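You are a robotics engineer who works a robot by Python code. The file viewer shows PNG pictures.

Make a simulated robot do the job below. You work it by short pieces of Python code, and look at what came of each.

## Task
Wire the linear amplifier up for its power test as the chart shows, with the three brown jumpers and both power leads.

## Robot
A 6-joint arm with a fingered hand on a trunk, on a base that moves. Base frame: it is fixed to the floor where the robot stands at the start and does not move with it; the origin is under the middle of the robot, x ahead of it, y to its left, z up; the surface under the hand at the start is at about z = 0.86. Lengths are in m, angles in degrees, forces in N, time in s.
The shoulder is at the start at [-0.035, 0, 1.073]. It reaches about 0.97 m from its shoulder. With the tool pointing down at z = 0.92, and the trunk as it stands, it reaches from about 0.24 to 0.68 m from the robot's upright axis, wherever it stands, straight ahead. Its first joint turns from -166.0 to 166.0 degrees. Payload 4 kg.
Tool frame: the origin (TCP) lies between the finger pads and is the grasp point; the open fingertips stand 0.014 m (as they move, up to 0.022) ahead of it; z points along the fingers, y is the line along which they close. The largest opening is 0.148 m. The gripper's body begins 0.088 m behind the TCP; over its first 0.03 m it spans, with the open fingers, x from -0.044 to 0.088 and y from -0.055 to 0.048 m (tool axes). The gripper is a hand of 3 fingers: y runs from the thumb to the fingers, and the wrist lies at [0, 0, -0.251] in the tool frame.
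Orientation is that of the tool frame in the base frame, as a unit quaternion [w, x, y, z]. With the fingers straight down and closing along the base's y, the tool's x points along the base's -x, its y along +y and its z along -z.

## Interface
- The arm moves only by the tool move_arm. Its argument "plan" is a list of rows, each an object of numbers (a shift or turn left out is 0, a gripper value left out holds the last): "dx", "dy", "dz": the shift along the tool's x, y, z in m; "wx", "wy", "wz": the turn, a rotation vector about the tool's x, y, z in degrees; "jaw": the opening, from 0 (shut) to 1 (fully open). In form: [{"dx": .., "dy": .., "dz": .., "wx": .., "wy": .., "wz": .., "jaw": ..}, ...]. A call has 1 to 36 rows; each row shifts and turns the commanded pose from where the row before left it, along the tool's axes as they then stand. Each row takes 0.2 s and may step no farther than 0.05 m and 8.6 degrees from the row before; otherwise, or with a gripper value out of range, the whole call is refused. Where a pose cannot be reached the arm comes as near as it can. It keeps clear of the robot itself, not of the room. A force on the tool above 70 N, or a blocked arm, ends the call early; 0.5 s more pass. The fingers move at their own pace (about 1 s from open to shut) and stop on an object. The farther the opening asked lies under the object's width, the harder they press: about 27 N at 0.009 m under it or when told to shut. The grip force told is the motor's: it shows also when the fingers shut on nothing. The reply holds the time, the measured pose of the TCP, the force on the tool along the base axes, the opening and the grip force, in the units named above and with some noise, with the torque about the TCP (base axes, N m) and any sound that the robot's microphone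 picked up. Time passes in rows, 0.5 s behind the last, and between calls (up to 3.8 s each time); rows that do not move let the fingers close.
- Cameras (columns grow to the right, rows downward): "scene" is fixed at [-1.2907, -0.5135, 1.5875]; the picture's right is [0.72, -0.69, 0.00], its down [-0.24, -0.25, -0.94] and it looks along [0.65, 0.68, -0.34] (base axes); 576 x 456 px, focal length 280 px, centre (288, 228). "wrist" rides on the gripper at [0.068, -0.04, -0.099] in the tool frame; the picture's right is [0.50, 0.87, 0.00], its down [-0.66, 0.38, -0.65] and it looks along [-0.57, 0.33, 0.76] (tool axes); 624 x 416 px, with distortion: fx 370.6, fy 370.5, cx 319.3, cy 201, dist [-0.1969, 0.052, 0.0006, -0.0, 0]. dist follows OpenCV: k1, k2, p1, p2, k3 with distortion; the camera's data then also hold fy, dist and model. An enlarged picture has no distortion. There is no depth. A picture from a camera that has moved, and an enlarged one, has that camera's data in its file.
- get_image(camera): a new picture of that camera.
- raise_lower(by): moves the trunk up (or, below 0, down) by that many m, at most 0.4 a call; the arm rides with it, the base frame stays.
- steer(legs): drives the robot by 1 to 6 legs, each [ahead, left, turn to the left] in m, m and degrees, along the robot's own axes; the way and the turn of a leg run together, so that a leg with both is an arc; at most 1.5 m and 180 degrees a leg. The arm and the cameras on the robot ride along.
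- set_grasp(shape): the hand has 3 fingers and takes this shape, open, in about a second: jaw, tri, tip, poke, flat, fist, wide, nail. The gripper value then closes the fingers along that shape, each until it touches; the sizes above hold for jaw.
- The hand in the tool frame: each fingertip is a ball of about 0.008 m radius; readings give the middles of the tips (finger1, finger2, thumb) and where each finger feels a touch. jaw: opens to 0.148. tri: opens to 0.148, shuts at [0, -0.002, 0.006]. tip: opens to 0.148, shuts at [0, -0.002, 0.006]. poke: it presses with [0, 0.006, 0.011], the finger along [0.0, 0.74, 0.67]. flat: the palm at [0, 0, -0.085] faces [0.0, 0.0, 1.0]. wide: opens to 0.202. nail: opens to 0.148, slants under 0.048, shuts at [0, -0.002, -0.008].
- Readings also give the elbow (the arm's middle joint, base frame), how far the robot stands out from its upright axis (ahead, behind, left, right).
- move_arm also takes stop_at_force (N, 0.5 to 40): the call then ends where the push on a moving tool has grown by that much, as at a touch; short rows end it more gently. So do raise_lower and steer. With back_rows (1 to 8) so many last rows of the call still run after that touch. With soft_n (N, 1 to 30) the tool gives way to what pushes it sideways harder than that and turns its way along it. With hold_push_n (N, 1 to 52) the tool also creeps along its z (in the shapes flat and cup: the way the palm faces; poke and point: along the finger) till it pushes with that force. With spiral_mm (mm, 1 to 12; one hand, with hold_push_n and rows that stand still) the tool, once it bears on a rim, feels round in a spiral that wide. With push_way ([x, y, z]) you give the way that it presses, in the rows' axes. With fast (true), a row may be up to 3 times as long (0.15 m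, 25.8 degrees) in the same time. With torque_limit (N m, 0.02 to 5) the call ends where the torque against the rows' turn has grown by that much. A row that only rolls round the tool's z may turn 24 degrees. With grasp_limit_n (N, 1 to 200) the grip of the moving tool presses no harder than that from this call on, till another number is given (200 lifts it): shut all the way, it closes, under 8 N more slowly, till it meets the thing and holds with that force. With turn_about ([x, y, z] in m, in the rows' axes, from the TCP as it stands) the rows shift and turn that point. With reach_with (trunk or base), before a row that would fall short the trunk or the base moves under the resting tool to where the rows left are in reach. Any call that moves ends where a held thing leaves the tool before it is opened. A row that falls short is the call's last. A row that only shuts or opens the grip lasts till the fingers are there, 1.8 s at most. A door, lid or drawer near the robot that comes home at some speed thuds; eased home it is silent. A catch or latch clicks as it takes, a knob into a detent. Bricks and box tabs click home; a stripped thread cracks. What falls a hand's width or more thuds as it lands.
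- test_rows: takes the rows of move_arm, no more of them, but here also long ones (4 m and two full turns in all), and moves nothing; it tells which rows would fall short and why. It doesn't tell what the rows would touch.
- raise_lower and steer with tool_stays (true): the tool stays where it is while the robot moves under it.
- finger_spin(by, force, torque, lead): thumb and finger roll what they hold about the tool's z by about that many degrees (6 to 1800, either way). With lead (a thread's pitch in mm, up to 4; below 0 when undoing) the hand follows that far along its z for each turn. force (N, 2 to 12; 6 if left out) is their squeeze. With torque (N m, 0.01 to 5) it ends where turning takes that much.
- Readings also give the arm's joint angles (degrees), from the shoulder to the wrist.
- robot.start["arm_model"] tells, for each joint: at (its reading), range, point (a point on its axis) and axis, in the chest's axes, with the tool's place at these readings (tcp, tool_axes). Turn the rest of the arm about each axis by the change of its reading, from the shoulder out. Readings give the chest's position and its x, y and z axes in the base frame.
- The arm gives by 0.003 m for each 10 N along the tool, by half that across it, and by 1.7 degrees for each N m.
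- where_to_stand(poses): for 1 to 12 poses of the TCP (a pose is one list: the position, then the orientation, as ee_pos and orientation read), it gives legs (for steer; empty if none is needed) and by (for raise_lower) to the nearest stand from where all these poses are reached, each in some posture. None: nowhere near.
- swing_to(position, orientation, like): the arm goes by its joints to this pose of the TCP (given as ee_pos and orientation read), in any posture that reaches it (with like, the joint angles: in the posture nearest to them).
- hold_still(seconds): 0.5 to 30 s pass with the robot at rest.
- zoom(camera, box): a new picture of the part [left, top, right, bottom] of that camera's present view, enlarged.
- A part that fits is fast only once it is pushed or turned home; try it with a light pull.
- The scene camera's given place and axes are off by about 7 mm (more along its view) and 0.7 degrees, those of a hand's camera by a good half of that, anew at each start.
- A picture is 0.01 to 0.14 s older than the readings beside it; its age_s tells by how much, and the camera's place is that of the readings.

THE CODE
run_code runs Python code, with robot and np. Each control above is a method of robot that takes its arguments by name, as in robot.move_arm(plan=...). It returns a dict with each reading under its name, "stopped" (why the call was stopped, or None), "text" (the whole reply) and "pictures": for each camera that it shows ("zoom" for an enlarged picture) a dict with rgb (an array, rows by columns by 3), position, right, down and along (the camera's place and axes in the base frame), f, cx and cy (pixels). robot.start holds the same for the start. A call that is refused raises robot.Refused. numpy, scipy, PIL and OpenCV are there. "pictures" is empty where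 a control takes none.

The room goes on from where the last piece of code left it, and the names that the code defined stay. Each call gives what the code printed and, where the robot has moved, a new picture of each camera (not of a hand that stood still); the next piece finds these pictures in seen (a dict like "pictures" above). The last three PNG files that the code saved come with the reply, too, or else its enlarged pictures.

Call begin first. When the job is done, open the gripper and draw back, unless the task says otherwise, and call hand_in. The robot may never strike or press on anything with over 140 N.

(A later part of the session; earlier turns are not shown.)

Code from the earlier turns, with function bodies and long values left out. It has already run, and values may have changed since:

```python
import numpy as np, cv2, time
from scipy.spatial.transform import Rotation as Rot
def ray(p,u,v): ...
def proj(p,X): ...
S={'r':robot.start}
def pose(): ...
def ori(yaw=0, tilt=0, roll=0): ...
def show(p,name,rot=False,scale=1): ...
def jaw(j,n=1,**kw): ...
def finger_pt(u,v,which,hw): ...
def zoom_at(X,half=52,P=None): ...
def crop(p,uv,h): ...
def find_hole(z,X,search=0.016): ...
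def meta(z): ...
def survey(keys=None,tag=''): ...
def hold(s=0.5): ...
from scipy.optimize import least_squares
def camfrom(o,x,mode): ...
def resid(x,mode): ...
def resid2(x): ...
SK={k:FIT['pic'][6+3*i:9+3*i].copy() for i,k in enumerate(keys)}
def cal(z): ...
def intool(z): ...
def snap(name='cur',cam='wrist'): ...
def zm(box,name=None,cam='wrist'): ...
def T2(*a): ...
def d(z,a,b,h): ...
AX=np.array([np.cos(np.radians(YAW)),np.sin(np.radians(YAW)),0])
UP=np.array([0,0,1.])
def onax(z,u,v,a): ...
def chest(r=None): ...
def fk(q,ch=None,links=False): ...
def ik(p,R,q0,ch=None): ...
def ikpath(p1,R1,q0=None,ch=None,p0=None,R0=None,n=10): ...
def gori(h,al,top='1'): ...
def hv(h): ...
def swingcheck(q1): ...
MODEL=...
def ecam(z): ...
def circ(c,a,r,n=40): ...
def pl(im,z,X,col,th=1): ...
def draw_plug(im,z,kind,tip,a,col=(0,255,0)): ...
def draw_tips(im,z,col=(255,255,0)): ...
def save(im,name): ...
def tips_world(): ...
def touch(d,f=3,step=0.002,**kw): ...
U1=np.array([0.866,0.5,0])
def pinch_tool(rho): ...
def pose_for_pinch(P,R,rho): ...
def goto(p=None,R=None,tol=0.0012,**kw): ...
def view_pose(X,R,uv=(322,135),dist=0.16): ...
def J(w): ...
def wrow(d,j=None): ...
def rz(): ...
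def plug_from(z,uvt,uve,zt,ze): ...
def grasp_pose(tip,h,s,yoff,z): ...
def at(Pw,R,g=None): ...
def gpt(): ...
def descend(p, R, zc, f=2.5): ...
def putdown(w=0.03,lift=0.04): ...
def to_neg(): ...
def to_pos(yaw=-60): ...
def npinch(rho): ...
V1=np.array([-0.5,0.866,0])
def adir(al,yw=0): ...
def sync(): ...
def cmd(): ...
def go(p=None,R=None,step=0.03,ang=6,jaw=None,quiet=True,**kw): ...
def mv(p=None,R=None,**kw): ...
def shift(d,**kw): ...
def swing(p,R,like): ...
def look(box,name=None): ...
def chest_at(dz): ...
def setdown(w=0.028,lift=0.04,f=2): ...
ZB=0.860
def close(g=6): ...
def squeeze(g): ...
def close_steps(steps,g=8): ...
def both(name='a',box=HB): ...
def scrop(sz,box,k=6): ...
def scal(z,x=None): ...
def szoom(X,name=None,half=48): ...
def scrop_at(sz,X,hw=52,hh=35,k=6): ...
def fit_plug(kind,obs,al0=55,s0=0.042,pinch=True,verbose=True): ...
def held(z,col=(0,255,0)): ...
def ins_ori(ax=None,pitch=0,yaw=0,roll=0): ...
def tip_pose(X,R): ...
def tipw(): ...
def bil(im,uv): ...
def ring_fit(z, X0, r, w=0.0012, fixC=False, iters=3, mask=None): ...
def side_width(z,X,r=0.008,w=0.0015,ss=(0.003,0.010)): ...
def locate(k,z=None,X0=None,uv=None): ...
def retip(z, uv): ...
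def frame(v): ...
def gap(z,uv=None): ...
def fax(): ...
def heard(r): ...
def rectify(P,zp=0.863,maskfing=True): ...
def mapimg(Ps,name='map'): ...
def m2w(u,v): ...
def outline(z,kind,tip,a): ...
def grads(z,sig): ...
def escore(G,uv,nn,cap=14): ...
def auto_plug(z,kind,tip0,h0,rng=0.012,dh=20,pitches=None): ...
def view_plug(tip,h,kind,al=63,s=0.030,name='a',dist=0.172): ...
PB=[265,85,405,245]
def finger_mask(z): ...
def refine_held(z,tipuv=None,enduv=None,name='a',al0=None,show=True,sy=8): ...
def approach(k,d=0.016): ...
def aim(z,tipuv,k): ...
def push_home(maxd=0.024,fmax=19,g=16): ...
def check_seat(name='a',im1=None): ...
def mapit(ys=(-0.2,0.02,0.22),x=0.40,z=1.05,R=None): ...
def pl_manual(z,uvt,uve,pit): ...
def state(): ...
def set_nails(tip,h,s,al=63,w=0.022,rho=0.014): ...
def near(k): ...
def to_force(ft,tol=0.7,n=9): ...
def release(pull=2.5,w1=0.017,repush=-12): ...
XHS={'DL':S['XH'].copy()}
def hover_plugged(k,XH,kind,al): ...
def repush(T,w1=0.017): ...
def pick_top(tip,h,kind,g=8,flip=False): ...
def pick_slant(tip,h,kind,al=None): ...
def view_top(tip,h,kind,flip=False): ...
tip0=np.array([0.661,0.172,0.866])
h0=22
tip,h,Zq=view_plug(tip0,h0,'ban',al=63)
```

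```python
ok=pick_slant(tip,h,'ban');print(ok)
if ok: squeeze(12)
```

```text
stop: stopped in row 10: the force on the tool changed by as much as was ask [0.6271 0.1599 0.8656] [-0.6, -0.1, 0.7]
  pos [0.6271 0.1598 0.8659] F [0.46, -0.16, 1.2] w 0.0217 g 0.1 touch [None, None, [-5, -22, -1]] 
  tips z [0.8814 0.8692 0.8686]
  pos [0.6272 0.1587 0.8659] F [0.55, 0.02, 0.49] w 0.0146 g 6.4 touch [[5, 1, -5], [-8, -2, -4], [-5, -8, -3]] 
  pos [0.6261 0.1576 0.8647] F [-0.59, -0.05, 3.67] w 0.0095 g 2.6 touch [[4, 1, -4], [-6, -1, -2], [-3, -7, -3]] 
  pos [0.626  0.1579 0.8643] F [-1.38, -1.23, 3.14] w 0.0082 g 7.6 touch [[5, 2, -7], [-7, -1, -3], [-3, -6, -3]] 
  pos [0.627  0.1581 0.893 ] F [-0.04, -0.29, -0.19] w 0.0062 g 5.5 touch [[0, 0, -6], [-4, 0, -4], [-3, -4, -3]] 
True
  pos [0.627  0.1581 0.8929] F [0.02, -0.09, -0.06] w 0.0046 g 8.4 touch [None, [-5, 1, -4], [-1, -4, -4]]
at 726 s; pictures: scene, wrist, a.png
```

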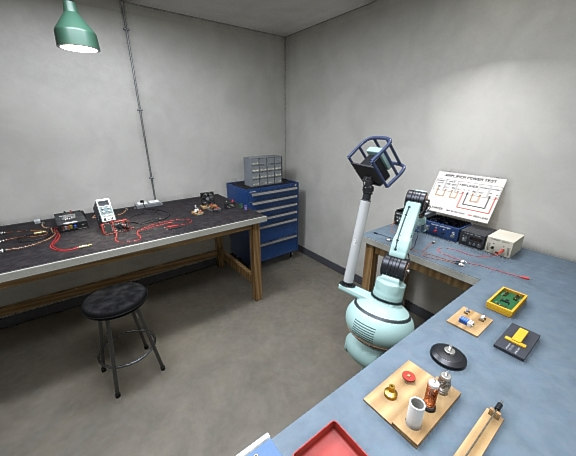

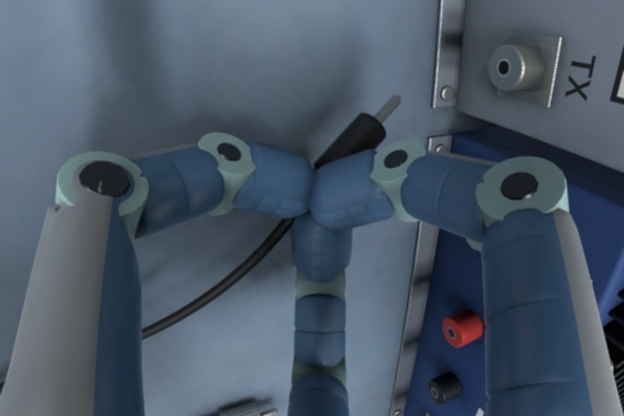

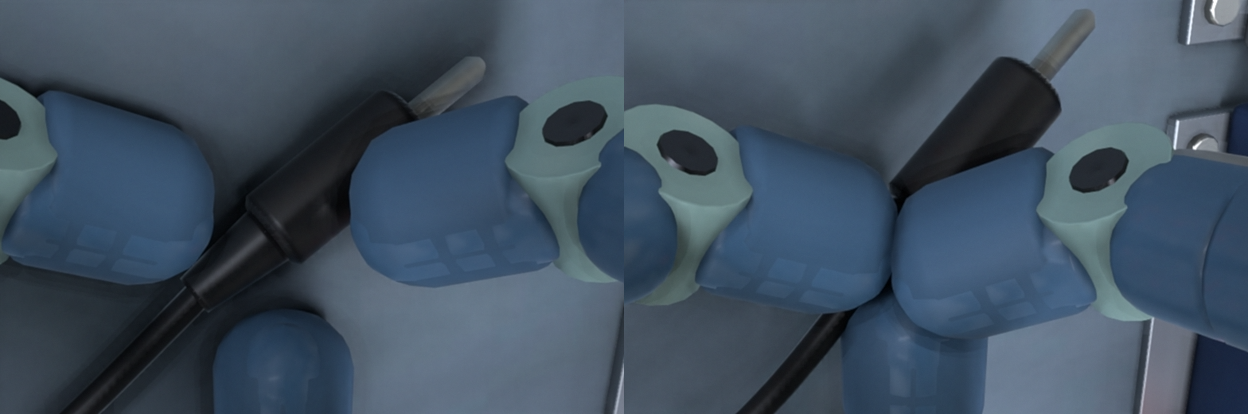

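```python
mv([0.595,0.145,0.97],gori(20,56),step=0.01,ang=4)
mv([0.585,0.02,0.975],gori(-15,56),step=0.01,ang=4)
mv([0.535,-0.09,0.965],gori(-45,56),step=0.01,ang=4);hold();state();P1=snap()
mv([0.55,-0.24,0.915],gori(-55,54),step=0.01,ang=4);hold();state()
show(P1,'b');szoom([0.45,0.05,0.87],'c',half=55)
z=look(PB,'a')
```

```text
pos [ 0.5302 -0.0895  0.965 ] F [0.01, 0.17, 0.08] w 0.0046 g 8.4 touch [[0, 1, -6], [-6, 1, -5], [-3, -4, -4]] 
  pos [ 0.5481 -0.2385  0.9156] F [0.34, -0.06, -0.26] w 0.0045 g 7.7 touch [None, [-5, 1, -4], [-3, -5, -4]]
at 740 s; pictures: scene, wrist, b.png, c.png, a.png
```

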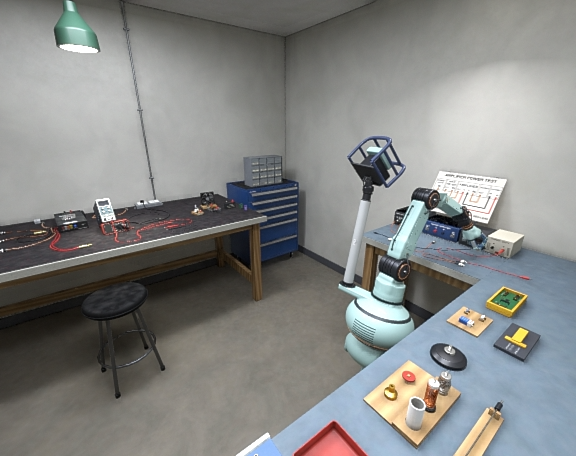

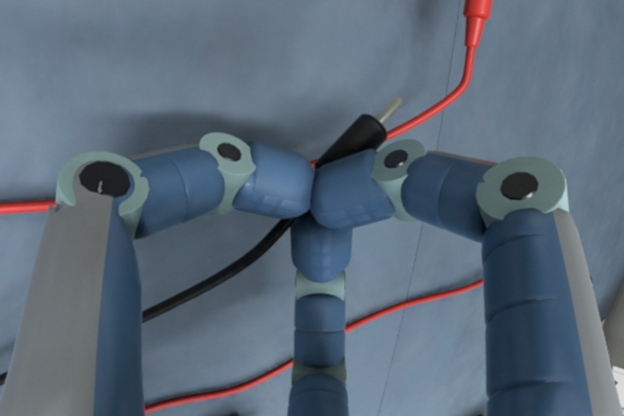

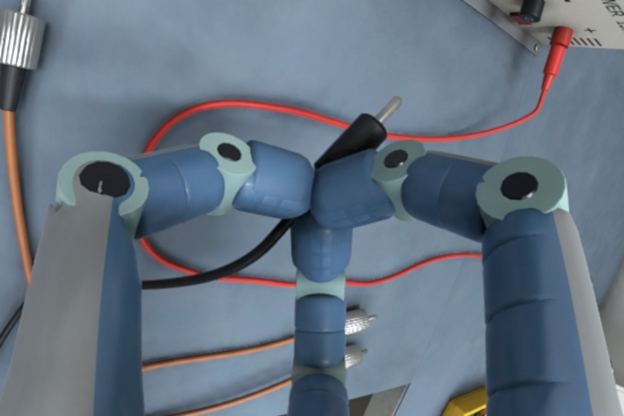

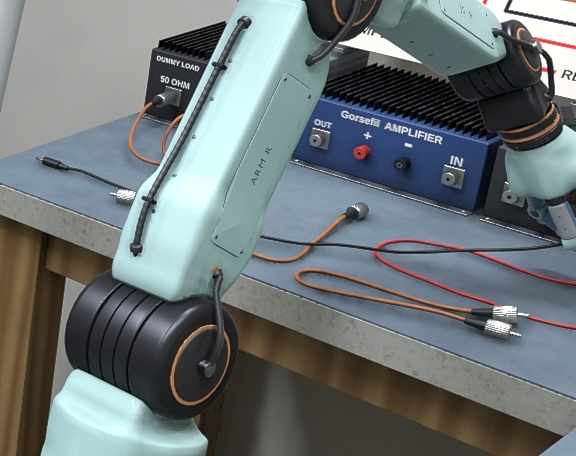

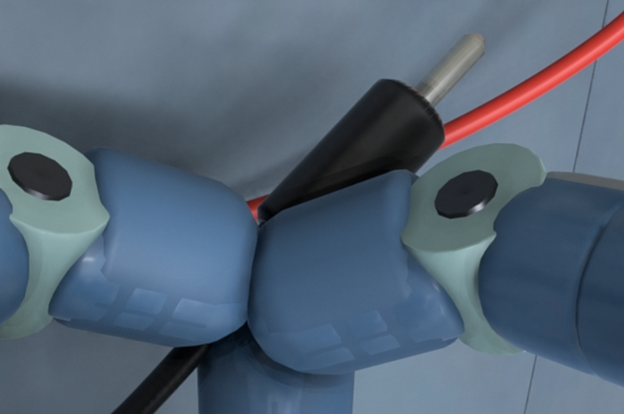

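```python
K='Pm'
im=refine_held(z,(481,37),None,name='c')
Ri=ins_ori();mv(tip_pose(SK[K]-AX*0.04+UP*0.003,Ri),Ri,step=0.01,ang=3)
z=look(PB,'a');state();print(S['r']['joint angles'])
```

```text
tip [0.0274 0.0177 0.0284] al,yaw [49.3  0.7] s 0.0492 sd [0.0004 0.0003 0.0007 1.3861 0.8621] n 36 priors [ 1.6 -0.4  0.1 -3.   3.2]
  pos [ 0.5573 -0.2723  0.9052] F [-0.25, -0.11, 0.22] w 0.0043 g 8.3 touch [[0, 0, -6], [-5, 1, -4], [-2, -5, -4]] 
[34.6, 11.2, 0.0, 99.6, 53.1, 29.7, -5.4]
at 744 s; pictures: scene, wrist, c.png, a.png
```

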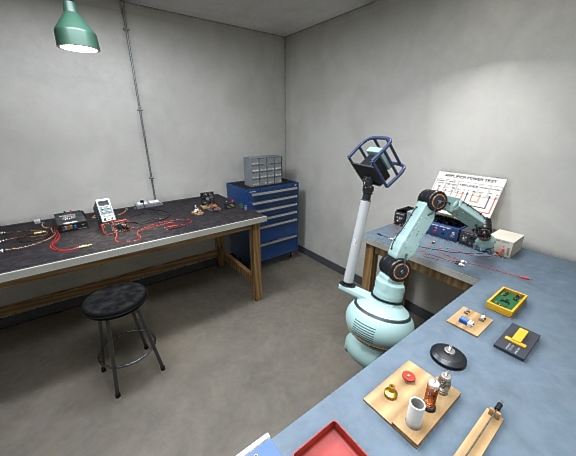

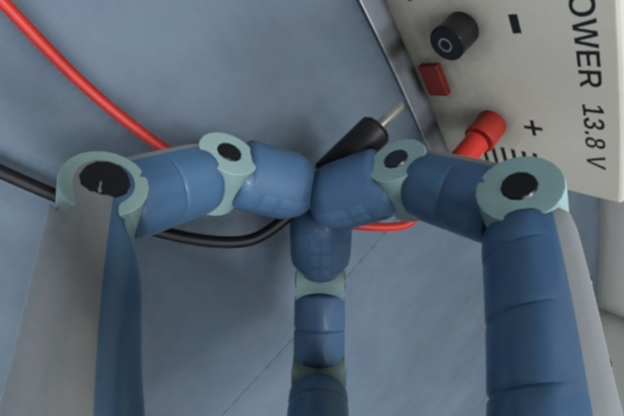

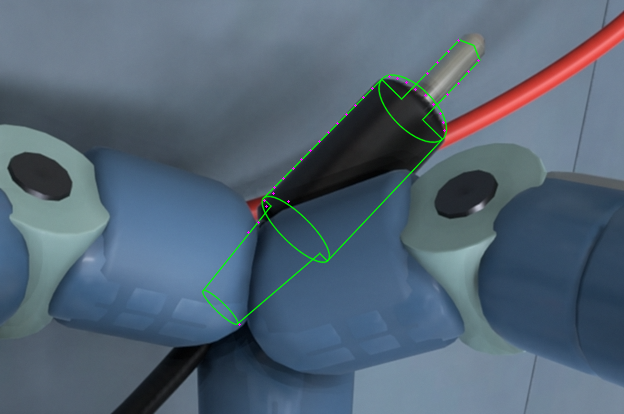

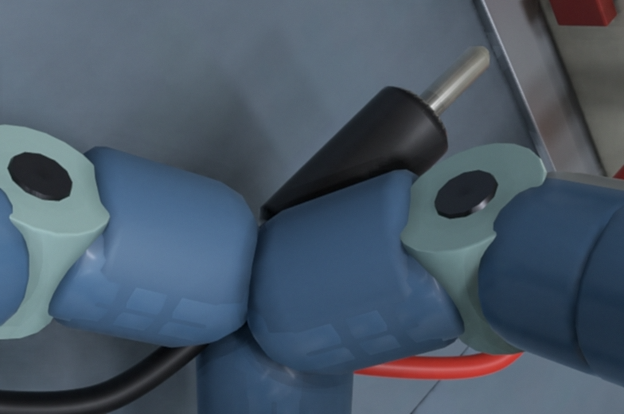

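```python
Xc=tipw()-AX*0.02
zs=scrop_at(szoom(Xc),Xc,hw=62,hh=42,k=5);save(np.hstack([zs['rgb'],held(zs)]),'b')
```

```text
at 744 s; pictures: b.png
```

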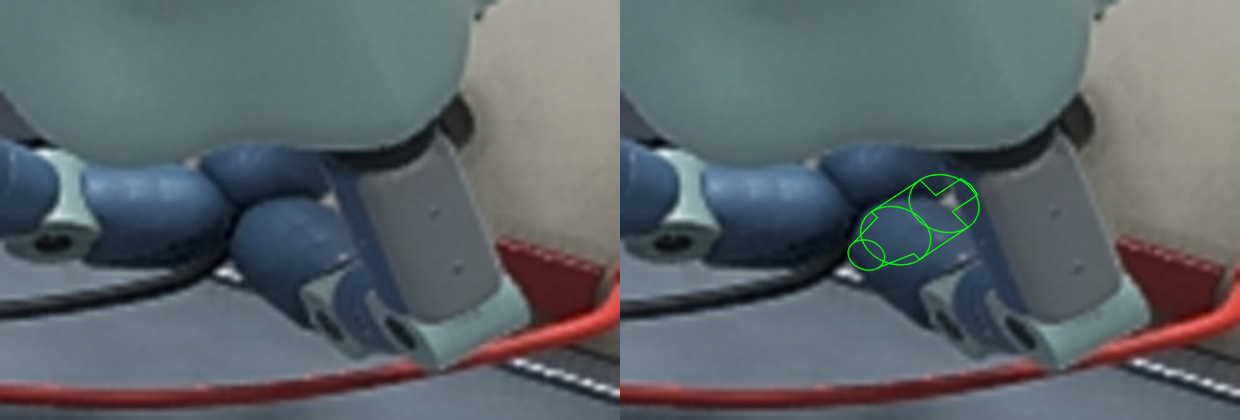

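```python
z=look([305,88,415,180],'a')
```

```text
at 744 s; pictures: scene, wrist, a.png
```

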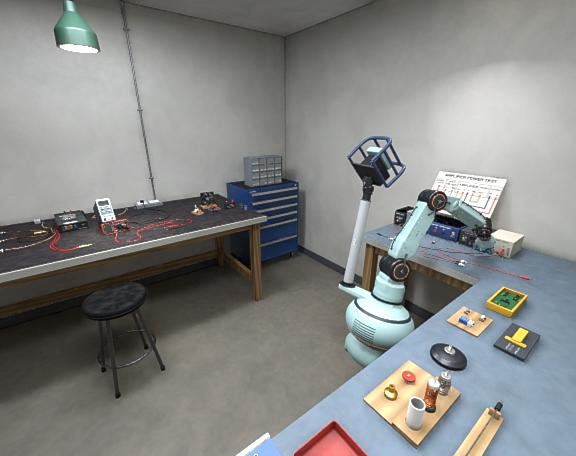

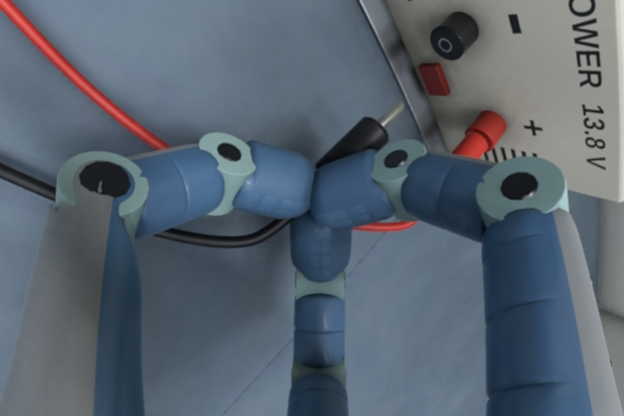

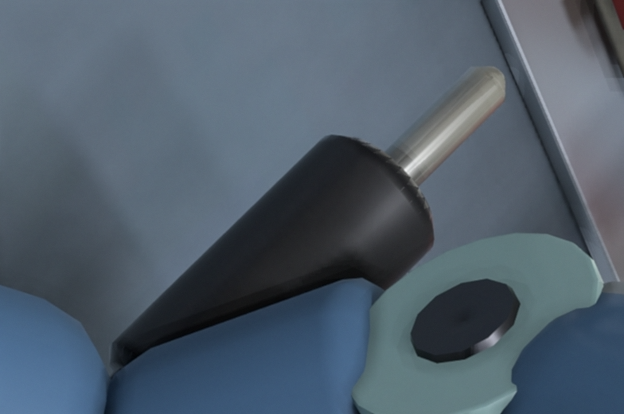

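```python
def fit_pts(z,tipuv,left=(),right=(),rim=None,rear=None,front=None,end=None,name='c',sy=8):
    kind=S['kind'];M=MODEL[kind];r=M[2][1];p0,R0=pose();tc=S['r'].get('touch');tp=np.array(S['r']['fingertips']);o=z['position']
    mid=(np.array(tc[1])+np.array(tc[2]))/2 if tc and tc[1] and tc[2] else np.array([-0.005,-0.003,-0.003])
    lat=0.4*(mid@V1)+0.3*((tp[1]+tp[2])@V1);pxmm=z['f']/0.13/1000
    def f(x):
        at_=adir(x[3],x[4]);tip=p0+R0@x[:3];a=R0@at_;c=x[:3]+at_*((mid-x[:3])@at_)
        out=[(c@V1-lat)/0.0007,((c-mid)@np.cross(V1,at_))/0.002,x[4]/sy]
        n=np.cross(a,tip-o);n/=np.linalg.norm(n);m=np.cross(n,a);m*=np.sign(m@(o-tip))
        if n@z['right']>0: n=-n
        P2=lambda X,uv,sg:list((proj(z,X)[0]-uv)/(sg*pxmm))
        out+=P2(tip,tipuv,0.25)
        for pts,sg in ((left,1),(right,-1)):
            A,B=proj(z,np.array([tip-a*M[2][0]+sg*n*r,tip-a*M[3][0]+sg*n*r]));t=(B-A)/np.linalg.norm(B-A)
            out+=[((np.array(q)-A)@[t[1],-t[0]])/(0.15*pxmm) for q in pts]
        if rim is not None: out+=P2(tip-a*(M[2][0]+0.0002)+m*(r-0.0003),rim,0.25)
        if front is not None: out+=P2(tip-a*(M[2][0]+0.0005)+n*r,front,0.35)
        if rear is not None: out+=P2(tip-a*(M[3][0]-0.0005)+n*r,rear,0.35)
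        if end is not None: out+=P2(tip-a*M[5][0],end,0.5)
        return np.array(out)
    a=S['ax'];s=least_squares(f,np.r_[S['tip'],np.degrees(np.arctan2(a@U1,a[2])),0],x_scale=[.001]*3+[1,1]);x=s.x
    sd=np.sqrt(np.diag(np.linalg.inv(s.jac.T@s.jac)));S['tip']=x[:3].copy();S['ax']=adir(x[3],x[4])
    print('tip',x[:3],'al,yaw',x[3:].round(1),'s',round((x[:3]-mid)@S['ax'],4),'sd',sd.round(4),'res',s.fun.round(1));save(held(z),name)
fit_pts(z,(498,73),left=[(320,143),(220,238),(125,331)],right=[(430,248),(400,278)],rim=(402,168),rear=(112,343),front=(328,136))
```

```text
tip [0.0294 0.0171 0.0227] al,yaw [53.4 -0.3] s 0.0466 sd [0.0004 0.0004 0.0007 1.0118 0.6313] res [ 0.4  0.7 -0.   0.4  0.   0.2 -0.3  0.2  0.1  0.1  0.3 -0.  -0.9  0.5  0.2 -0.2]
at 744 s; pictures: c.png
```

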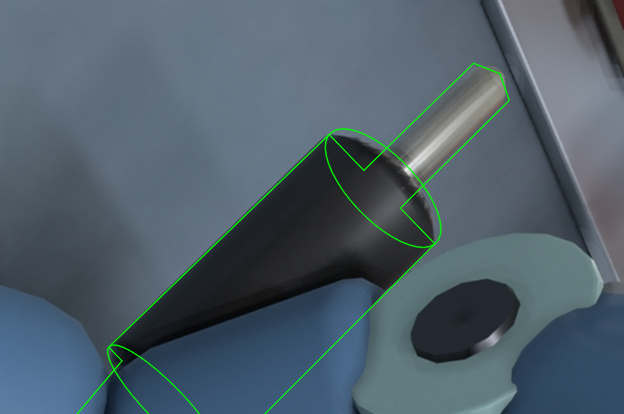

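```python
z=near(K)
```

```text
Pm by z [ 0.6407 -0.284   0.9005] by width [ 0.6402 -0.2835  0.9012] [0.008  0.0081]
[32.1, 15.8, 0.0, 90.9, 38.3, 32.5, 10.9]
  pos [ 0.5947 -0.2805  0.8983] F [0.17, -0.02, 0.45] w 0.0043 g 8.5 touch [[0, 1, -5], [-5, 1, -4], [-2, -5, -4]] 
model tip px [296. 250.]
at 748 s; pictures: scene, wrist, b.png, a.png
```

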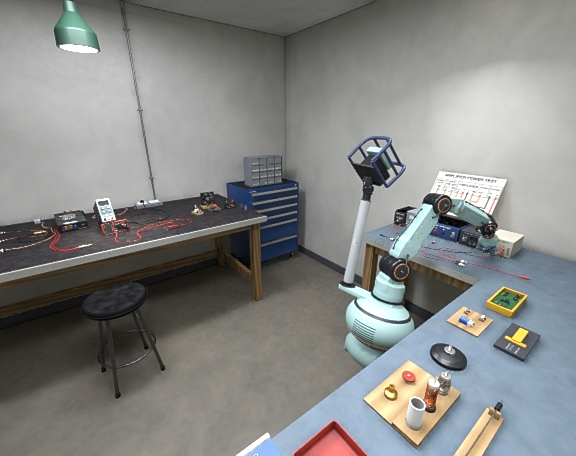

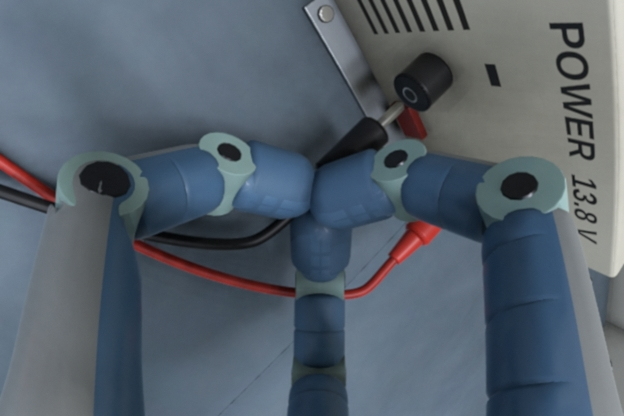

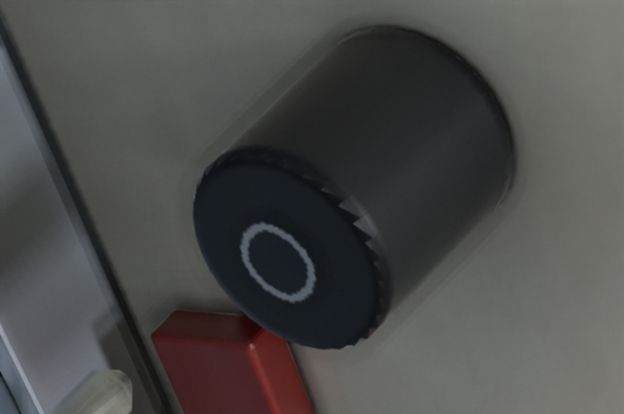

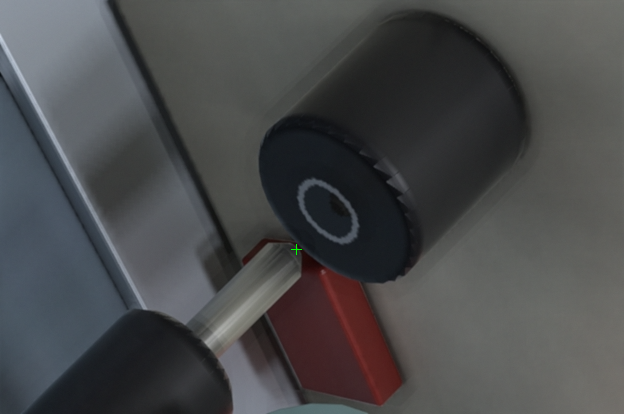

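```python
aim(z,(298,248),K)
z=ecam(zm(S['TB'],'a'))
```

```text
tip moved [ 0.1 -0.1 -0.2] mm (along, side, up)
Pm by z [ 0.6393 -0.286   0.9005] by width [ 0.6397 -0.2864  0.8999] [0.0079 0.008 ]
hole - tip [ 4.8  0.3 -0.4]
  stop: stopped in row 6: the force on the tool changed by as much as was aske [ 0.5981 -0.2782  0.8973] [-0.7, 0.1, -0.2]
  pos [ 0.5978 -0.2782  0.8974] F [-1.79, 0.33, -0.03] w 0.0021 g 8.3 touch [[0, 0, -5], [-4, 2, -3], [-2, -5, -4]] 
tip - hole [-1.7  0.   0. ]
at 751 s; pictures: scene, wrist, a.png
```

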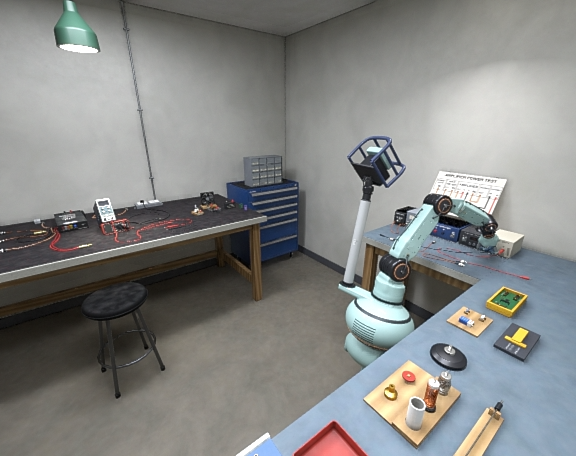

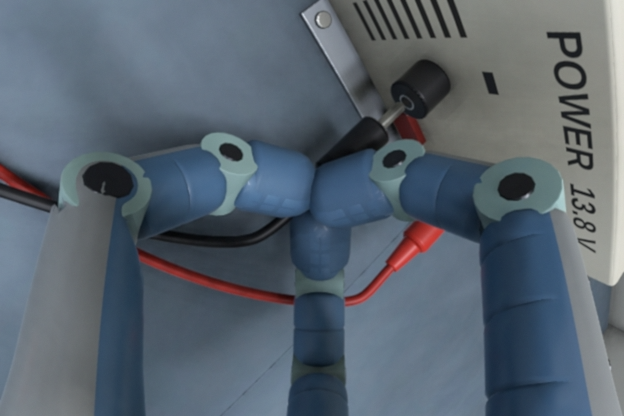

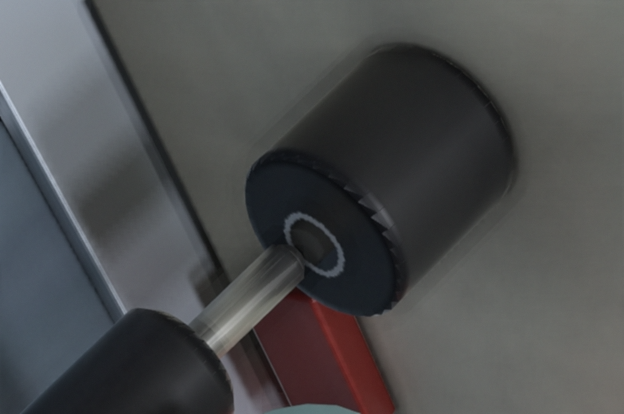

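```python
def contact_fix(z,tipuv,k,holeuv=None):
    sync();z=ecam(z);XH,_=locate(k,z,S['XH'],uv=holeuv);S['XH']=XH
    o,d=ray(z,*tipuv);Xt=o+d*((XH-o)@AX)/(d@AX)
    print('tip on face - hole',frame(Xt-XH),' model tip - hole',frame(tipw()-XH))
    p0,R0=cmd();t=R0.T@(Xt-p0);piv=S['tip']-S['ax']*0.045;S['tip']=t;S['ax']=(t-piv)/np.linalg.norm(t-piv)
    a=S['ax'];print('al,yaw',np.degrees(np.arctan2(a@U1,a[2])),np.degrees(np.arcsin(a@V1)))
contact_fix(z,(299,252),K,(314,244))
```

```text
Pm by z [ 0.6391 -0.2837  0.9005] by width [ 0.6396 -0.2843  0.8997] [0.0079 0.008 ]
tip on face - hole [-0.  -1.6 -3. ]  model tip - hole [-1.5  0.3 -0.7]
al,yaw 50.79975577806414 1.8883513474088556
at 751 s; pictures: none, as the robot has not moved
```

```python
def reaim():
    shift(-AX*0.004,step=0.002);Ri=ins_ori()
    go(tip_pose(S['XH']-AX*0.004,Ri),Ri,step=0.002,stop_at_force=3)
    r=touch(AX*0.008,2.5,step=0.001);hold(0.8);state();print('tip - hole',frame(tipw()-S['XH']))
    return ecam(zm(S['TB'],'a'))
z=reaim()
```

```text
stop: stopped in row 8: the force on the tool changed by as much as was aske [ 0.6013 -0.2776  0.8984] [-0.7, 0.3, -0.2]
  pos [ 0.6012 -0.2777  0.8984] F [-0.37, 0.3, -0.23] w 0.0014 g 8.8 touch [[0, 0, -5], [-6, 0, -4], [-2, -5, -3]] 
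tip - hole [ 3.4 -0.   0. ]
at 755 s; pictures: scene, wrist, a.png
```

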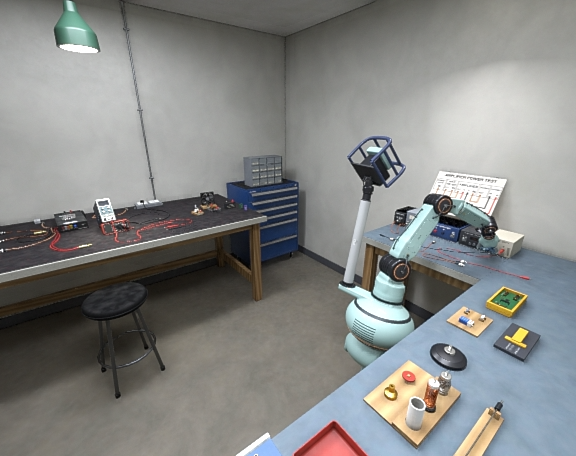

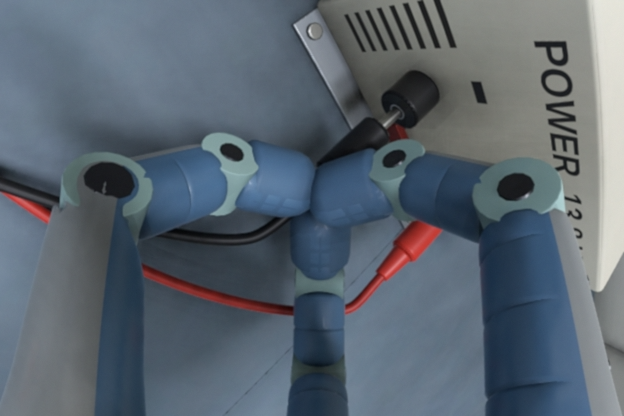

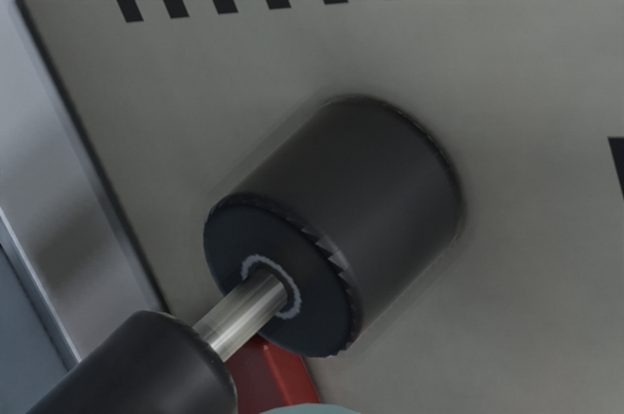

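```python
def release(pull=2.0,w1=0.016,w2=0.028,repush=-12):
    to_force(pull);im0=zm([300,70,429,190])['rgb'];to_force(repush,tol=1.5);to_force(-1.5,tol=1.2)
    im1=zm([300,70,429,190])['rgb']
    jaw(J(w1),2,grasp_limit_n=200);hold(0.5)
    shift(-AX*0.008+UP*0.001,step=0.003,stop_at_force=4)
    if w2>w1+0.003: jaw(J(w2),2)
    shift(-AX*0.012+UP*0.03,step=0.006,stop_at_force=4)
    hold();state();check_seat('b',np.hstack([im0[:,100:520],im1[:,100:520]]))
sn=push_home(0.025);print(sn)
if sn: release(w1=0.017,w2=0.017);XHS['Pm']=S['XH'].copy()
```

```text
depth 6.4 F [-3.7  0.2 -0.2] w 0.0014 16.2 []
  depth 9.4 F [-9.2  0.6 -0.5] w 0.0014 15.2 []
  depth 12.4 F [-12.1   0.7   0.4] w 0.0015 16.3 []
  depth 15.4 F [-13.3   0.1   0.5] w 0.0014 15.8 []
  depth 18.4 F [-10.7   0.1   1.2] w 0.0014 16.7 ['heard: snap']
  depth 21.4 F [-16.1   0.9   1. ] w 0.0015 15.8 []
  pos [ 0.6141 -0.2793  0.9011] F [-15.89, 2.98, 0.97] w 0.0015 g 15.8 touch [[-1, -1, -5], [-6, 1, -4], None] 
True
  f -8.5 ;  f -1.0 ;  f 0.8 ;  f 0.8 ;  f 2.9 ;  f -4.4 ;  f -11.6 ;  f -4.6 ;  f -0.4 ;  pos [ 0.5931 -0.2792  0.9309] F [0.13, -0.28, -0.36] w 0.0171 g 0.1 touch [None, None, None]
at 781 s; pictures: scene, wrist, a.png, b.png
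```

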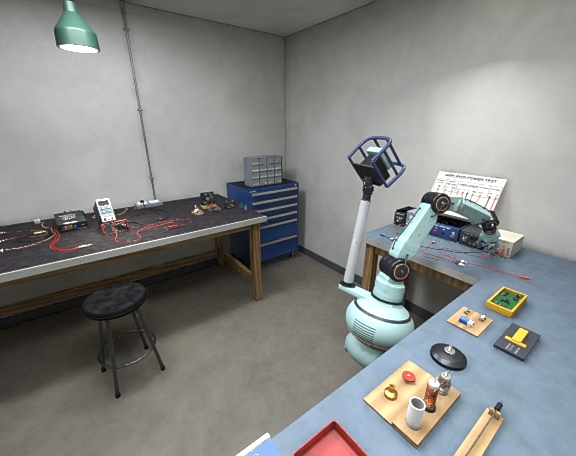

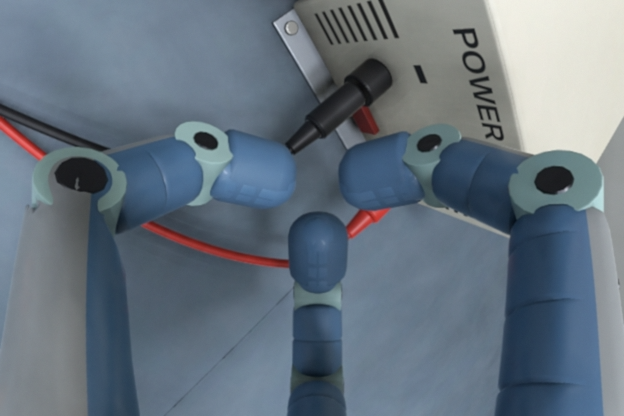

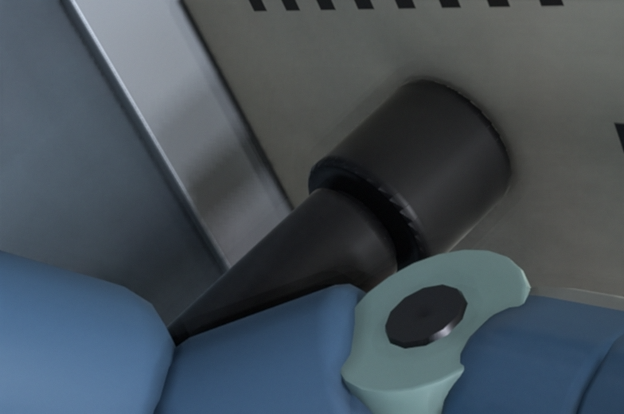

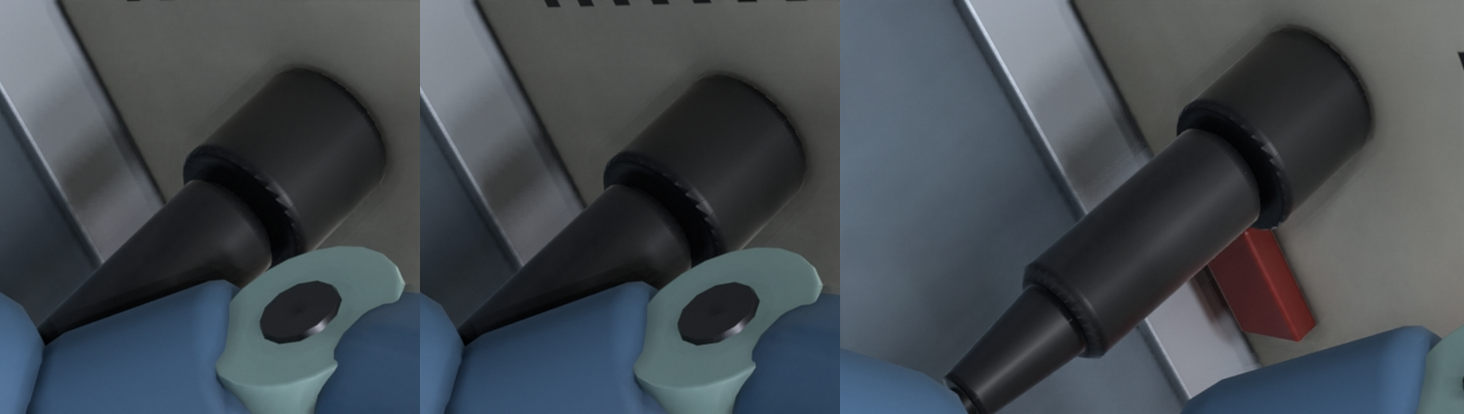

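```python
mapit(ys=(-0.2,0.02,0.22),x=0.39)
```

```text
at 797 s; pictures: scene, wrist, map.png
```

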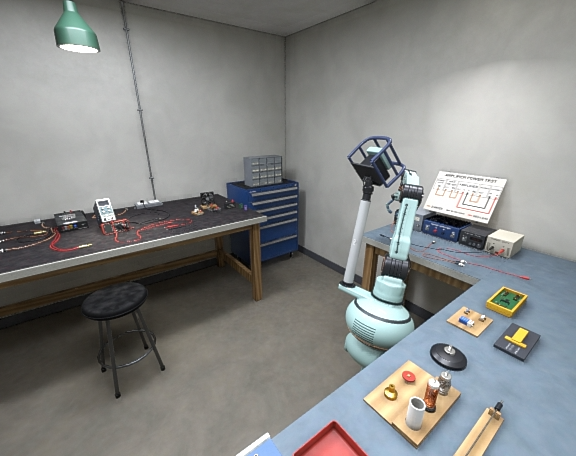

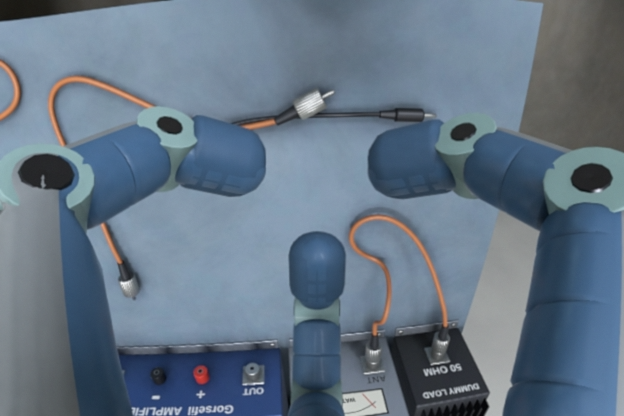

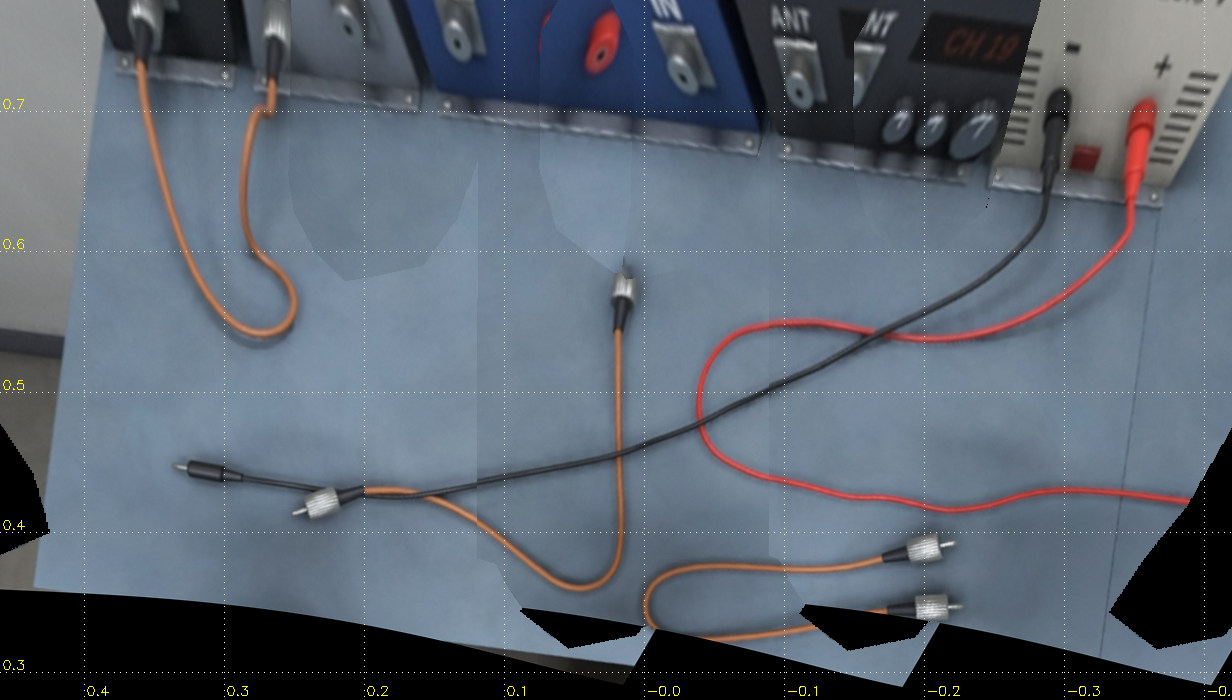

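```python
Rt=ori(-38,-25)
vp=view_pose([0.425,0.21,0.865],Rt,uv=(320,70),dist=0.21);mv(vp,Rt)
z=look([160,0,480,135],'a');print(S['r']['joint angles'])
```

```text
[-13.2, 18.9, 0.0, 68.9, 16.2, 95.4, -39.5]
at 799 s; pictures: scene, wrist, a.png
```

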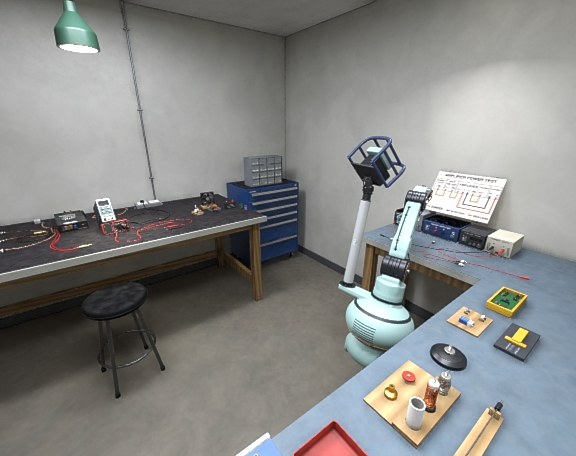

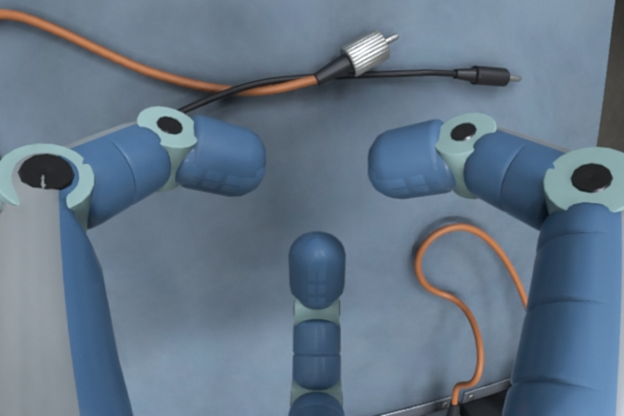

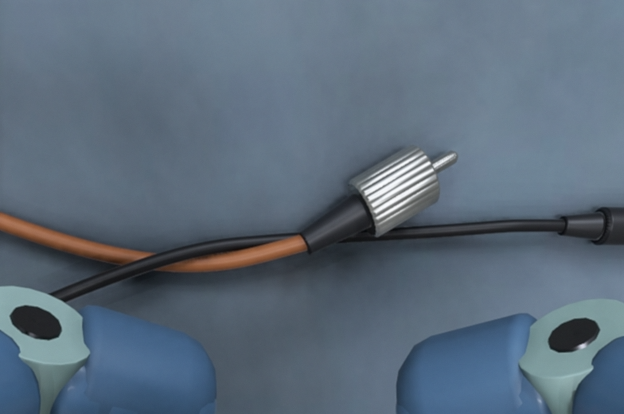

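```python
tip0=np.r_[m2w(173,466),0.866]+[-0.002,-0.003,0];h0=80
tip,h,Zq=view_plug(tip0,h0,'ban',al=63,name='c')
if np.linalg.norm((tip-tip0)[:2])<0.008 and abs(h-h0)<8: ok=pick_slant(tip,h,'ban');print(ok)
```

```text
[-24.6, 3.6, 0.0, 100.9, 22.2, 50.0, -9.0]
plug [0.447  0.3377 0.866 ] head 79.5 pitch 0 score 0.63
  stop: stopped in row 8: the force on the tool changed by as much as was aske [0.4426 0.3011 0.8648] [0.6, -0.3, 0.4]
  pos [0.4426 0.3012 0.8649] F [0.26, -0.61, 0.43] w 0.0219 g 0.0 touch [None, None, [-5, -22, -2]] 
  tips z [0.8812 0.8678 0.8676]
  pos [0.441  0.3009 0.8645] F [-0.47, 0.57, 2.22] w 0.0142 g 3.0 touch [[4, 0, -5], [-6, 0, -4], [-5, -8, -4]] 
  pos [0.4418 0.3008 0.8649] F [-0.02, -0.78, 4.54] w 0.0095 g 1.6 touch [[4, 0, -6], [-6, -1, -3], [-3, -8, -5]] 
  pos [0.442  0.3003 0.8644] F [-1.39, -1.42, 5.93] w 0.0087 g 8.1 touch [[4, 1, -6], [-5, -1, -4], [-3, -6, -4]] 
  pos [0.4434 0.3024 0.8929] F [-0.04, -0.29, -0.56] w 0.0068 g 5.9 touch [[2, 2, -6], [-6, 0, -4], [-3, -7, -4]] 
True
at 814 s; pictures: scene, wrist, c.png, a.png
```

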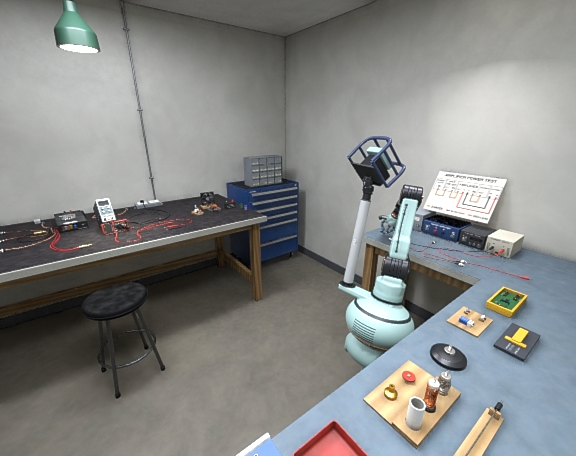

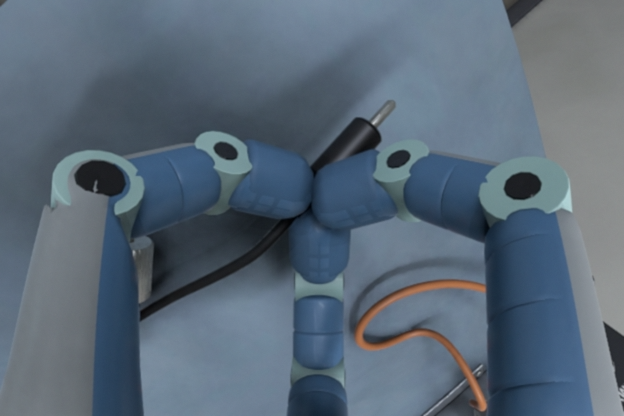

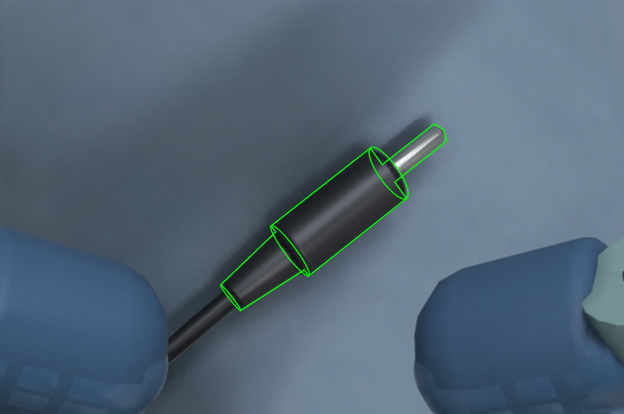

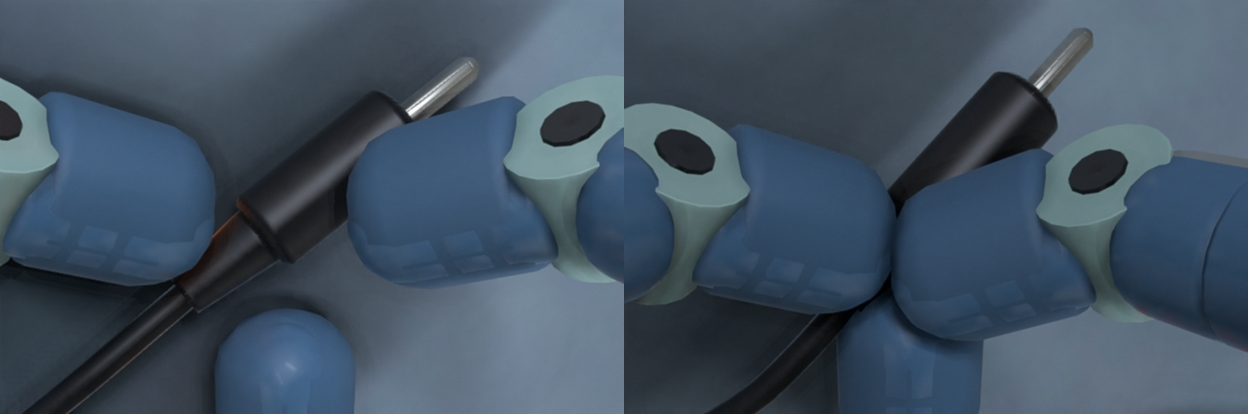

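```python
mv([0.49,0.255,0.897],gori(42,55),step=0.008,ang=3)
mv([0.515,0.185,0.885],gori(0,56),step=0.008,ang=3);hold();state()
setdown(w=0.026,lift=0.05);jaw(J(0.036))
Rt=ori(-38,-25);shift([0,0,0.04])
vp=view_pose([0.45,0.20,0.865],Rt,uv=(320,60),dist=0.25);mv(vp,Rt)
z=look([160,0,480,200],'a');Wv=ecam(snap())
```

```text
pos [0.5179 0.1851 0.8853] F [-0.14, -0.06, -0.4] w 0.0038 g 6.0 touch [[1, 2, -6], [-5, 1, -4], [-3, -5, -4]] 
  stop: stopped in row 13: the force on the tool changed by as much as was ask [0.5149 0.1845 0.8666] [0.0, 0.0, 0.9]
at 833 s; pictures: scene, wrist, a.png
```

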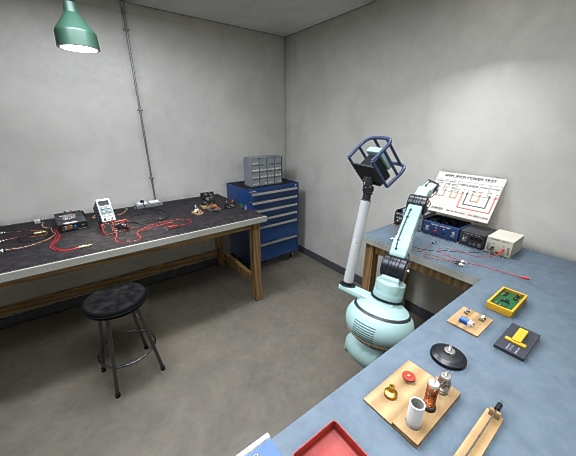

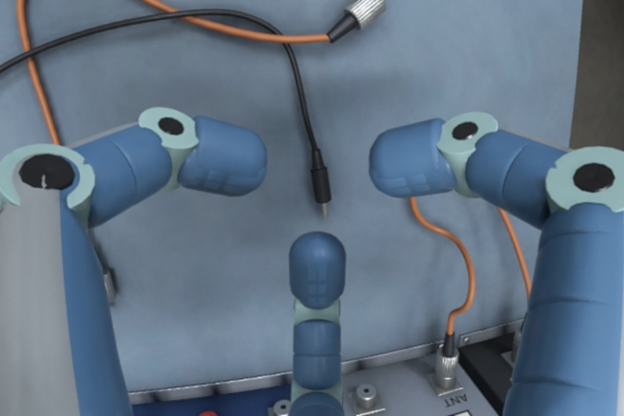

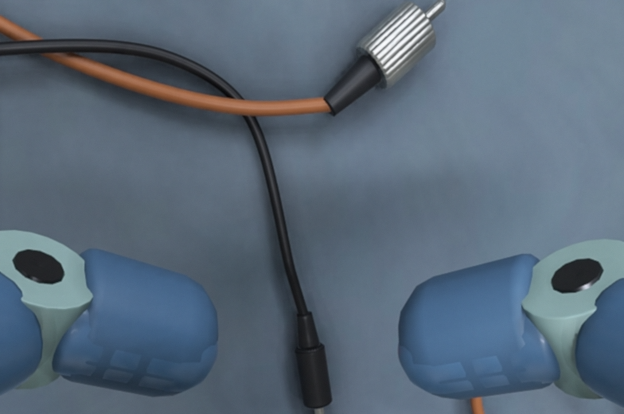

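```python
J1=plug_from(z,(443,3),(328,105),0.869,0.869);B2=plug_from(Wv,(326,218),(316,150),0.866,0.866)
tip0=np.array([0.594,0.013,0.869]);h0=-4
tip,h,Zq=view_plug(tip0,h0,'pl',al=50,name='c')
```

```text
tip [0.4124 0.251  0.869 ] end [0.4377 0.2058 0.869 ] len 0.0518 head 119.3
tip [0.5592 0.1839 0.866 ] end [0.5086 0.1854 0.866 ] len 0.0506 head -1.7
[-6.0, -4.6, 0.0, 117.4, -28.8, 16.0, 94.1]
plug [0.5886 0.0075 0.8692] head -9.0 pitch 0 score 0.52
at 839 s; pictures: scene, wrist, c.png
```

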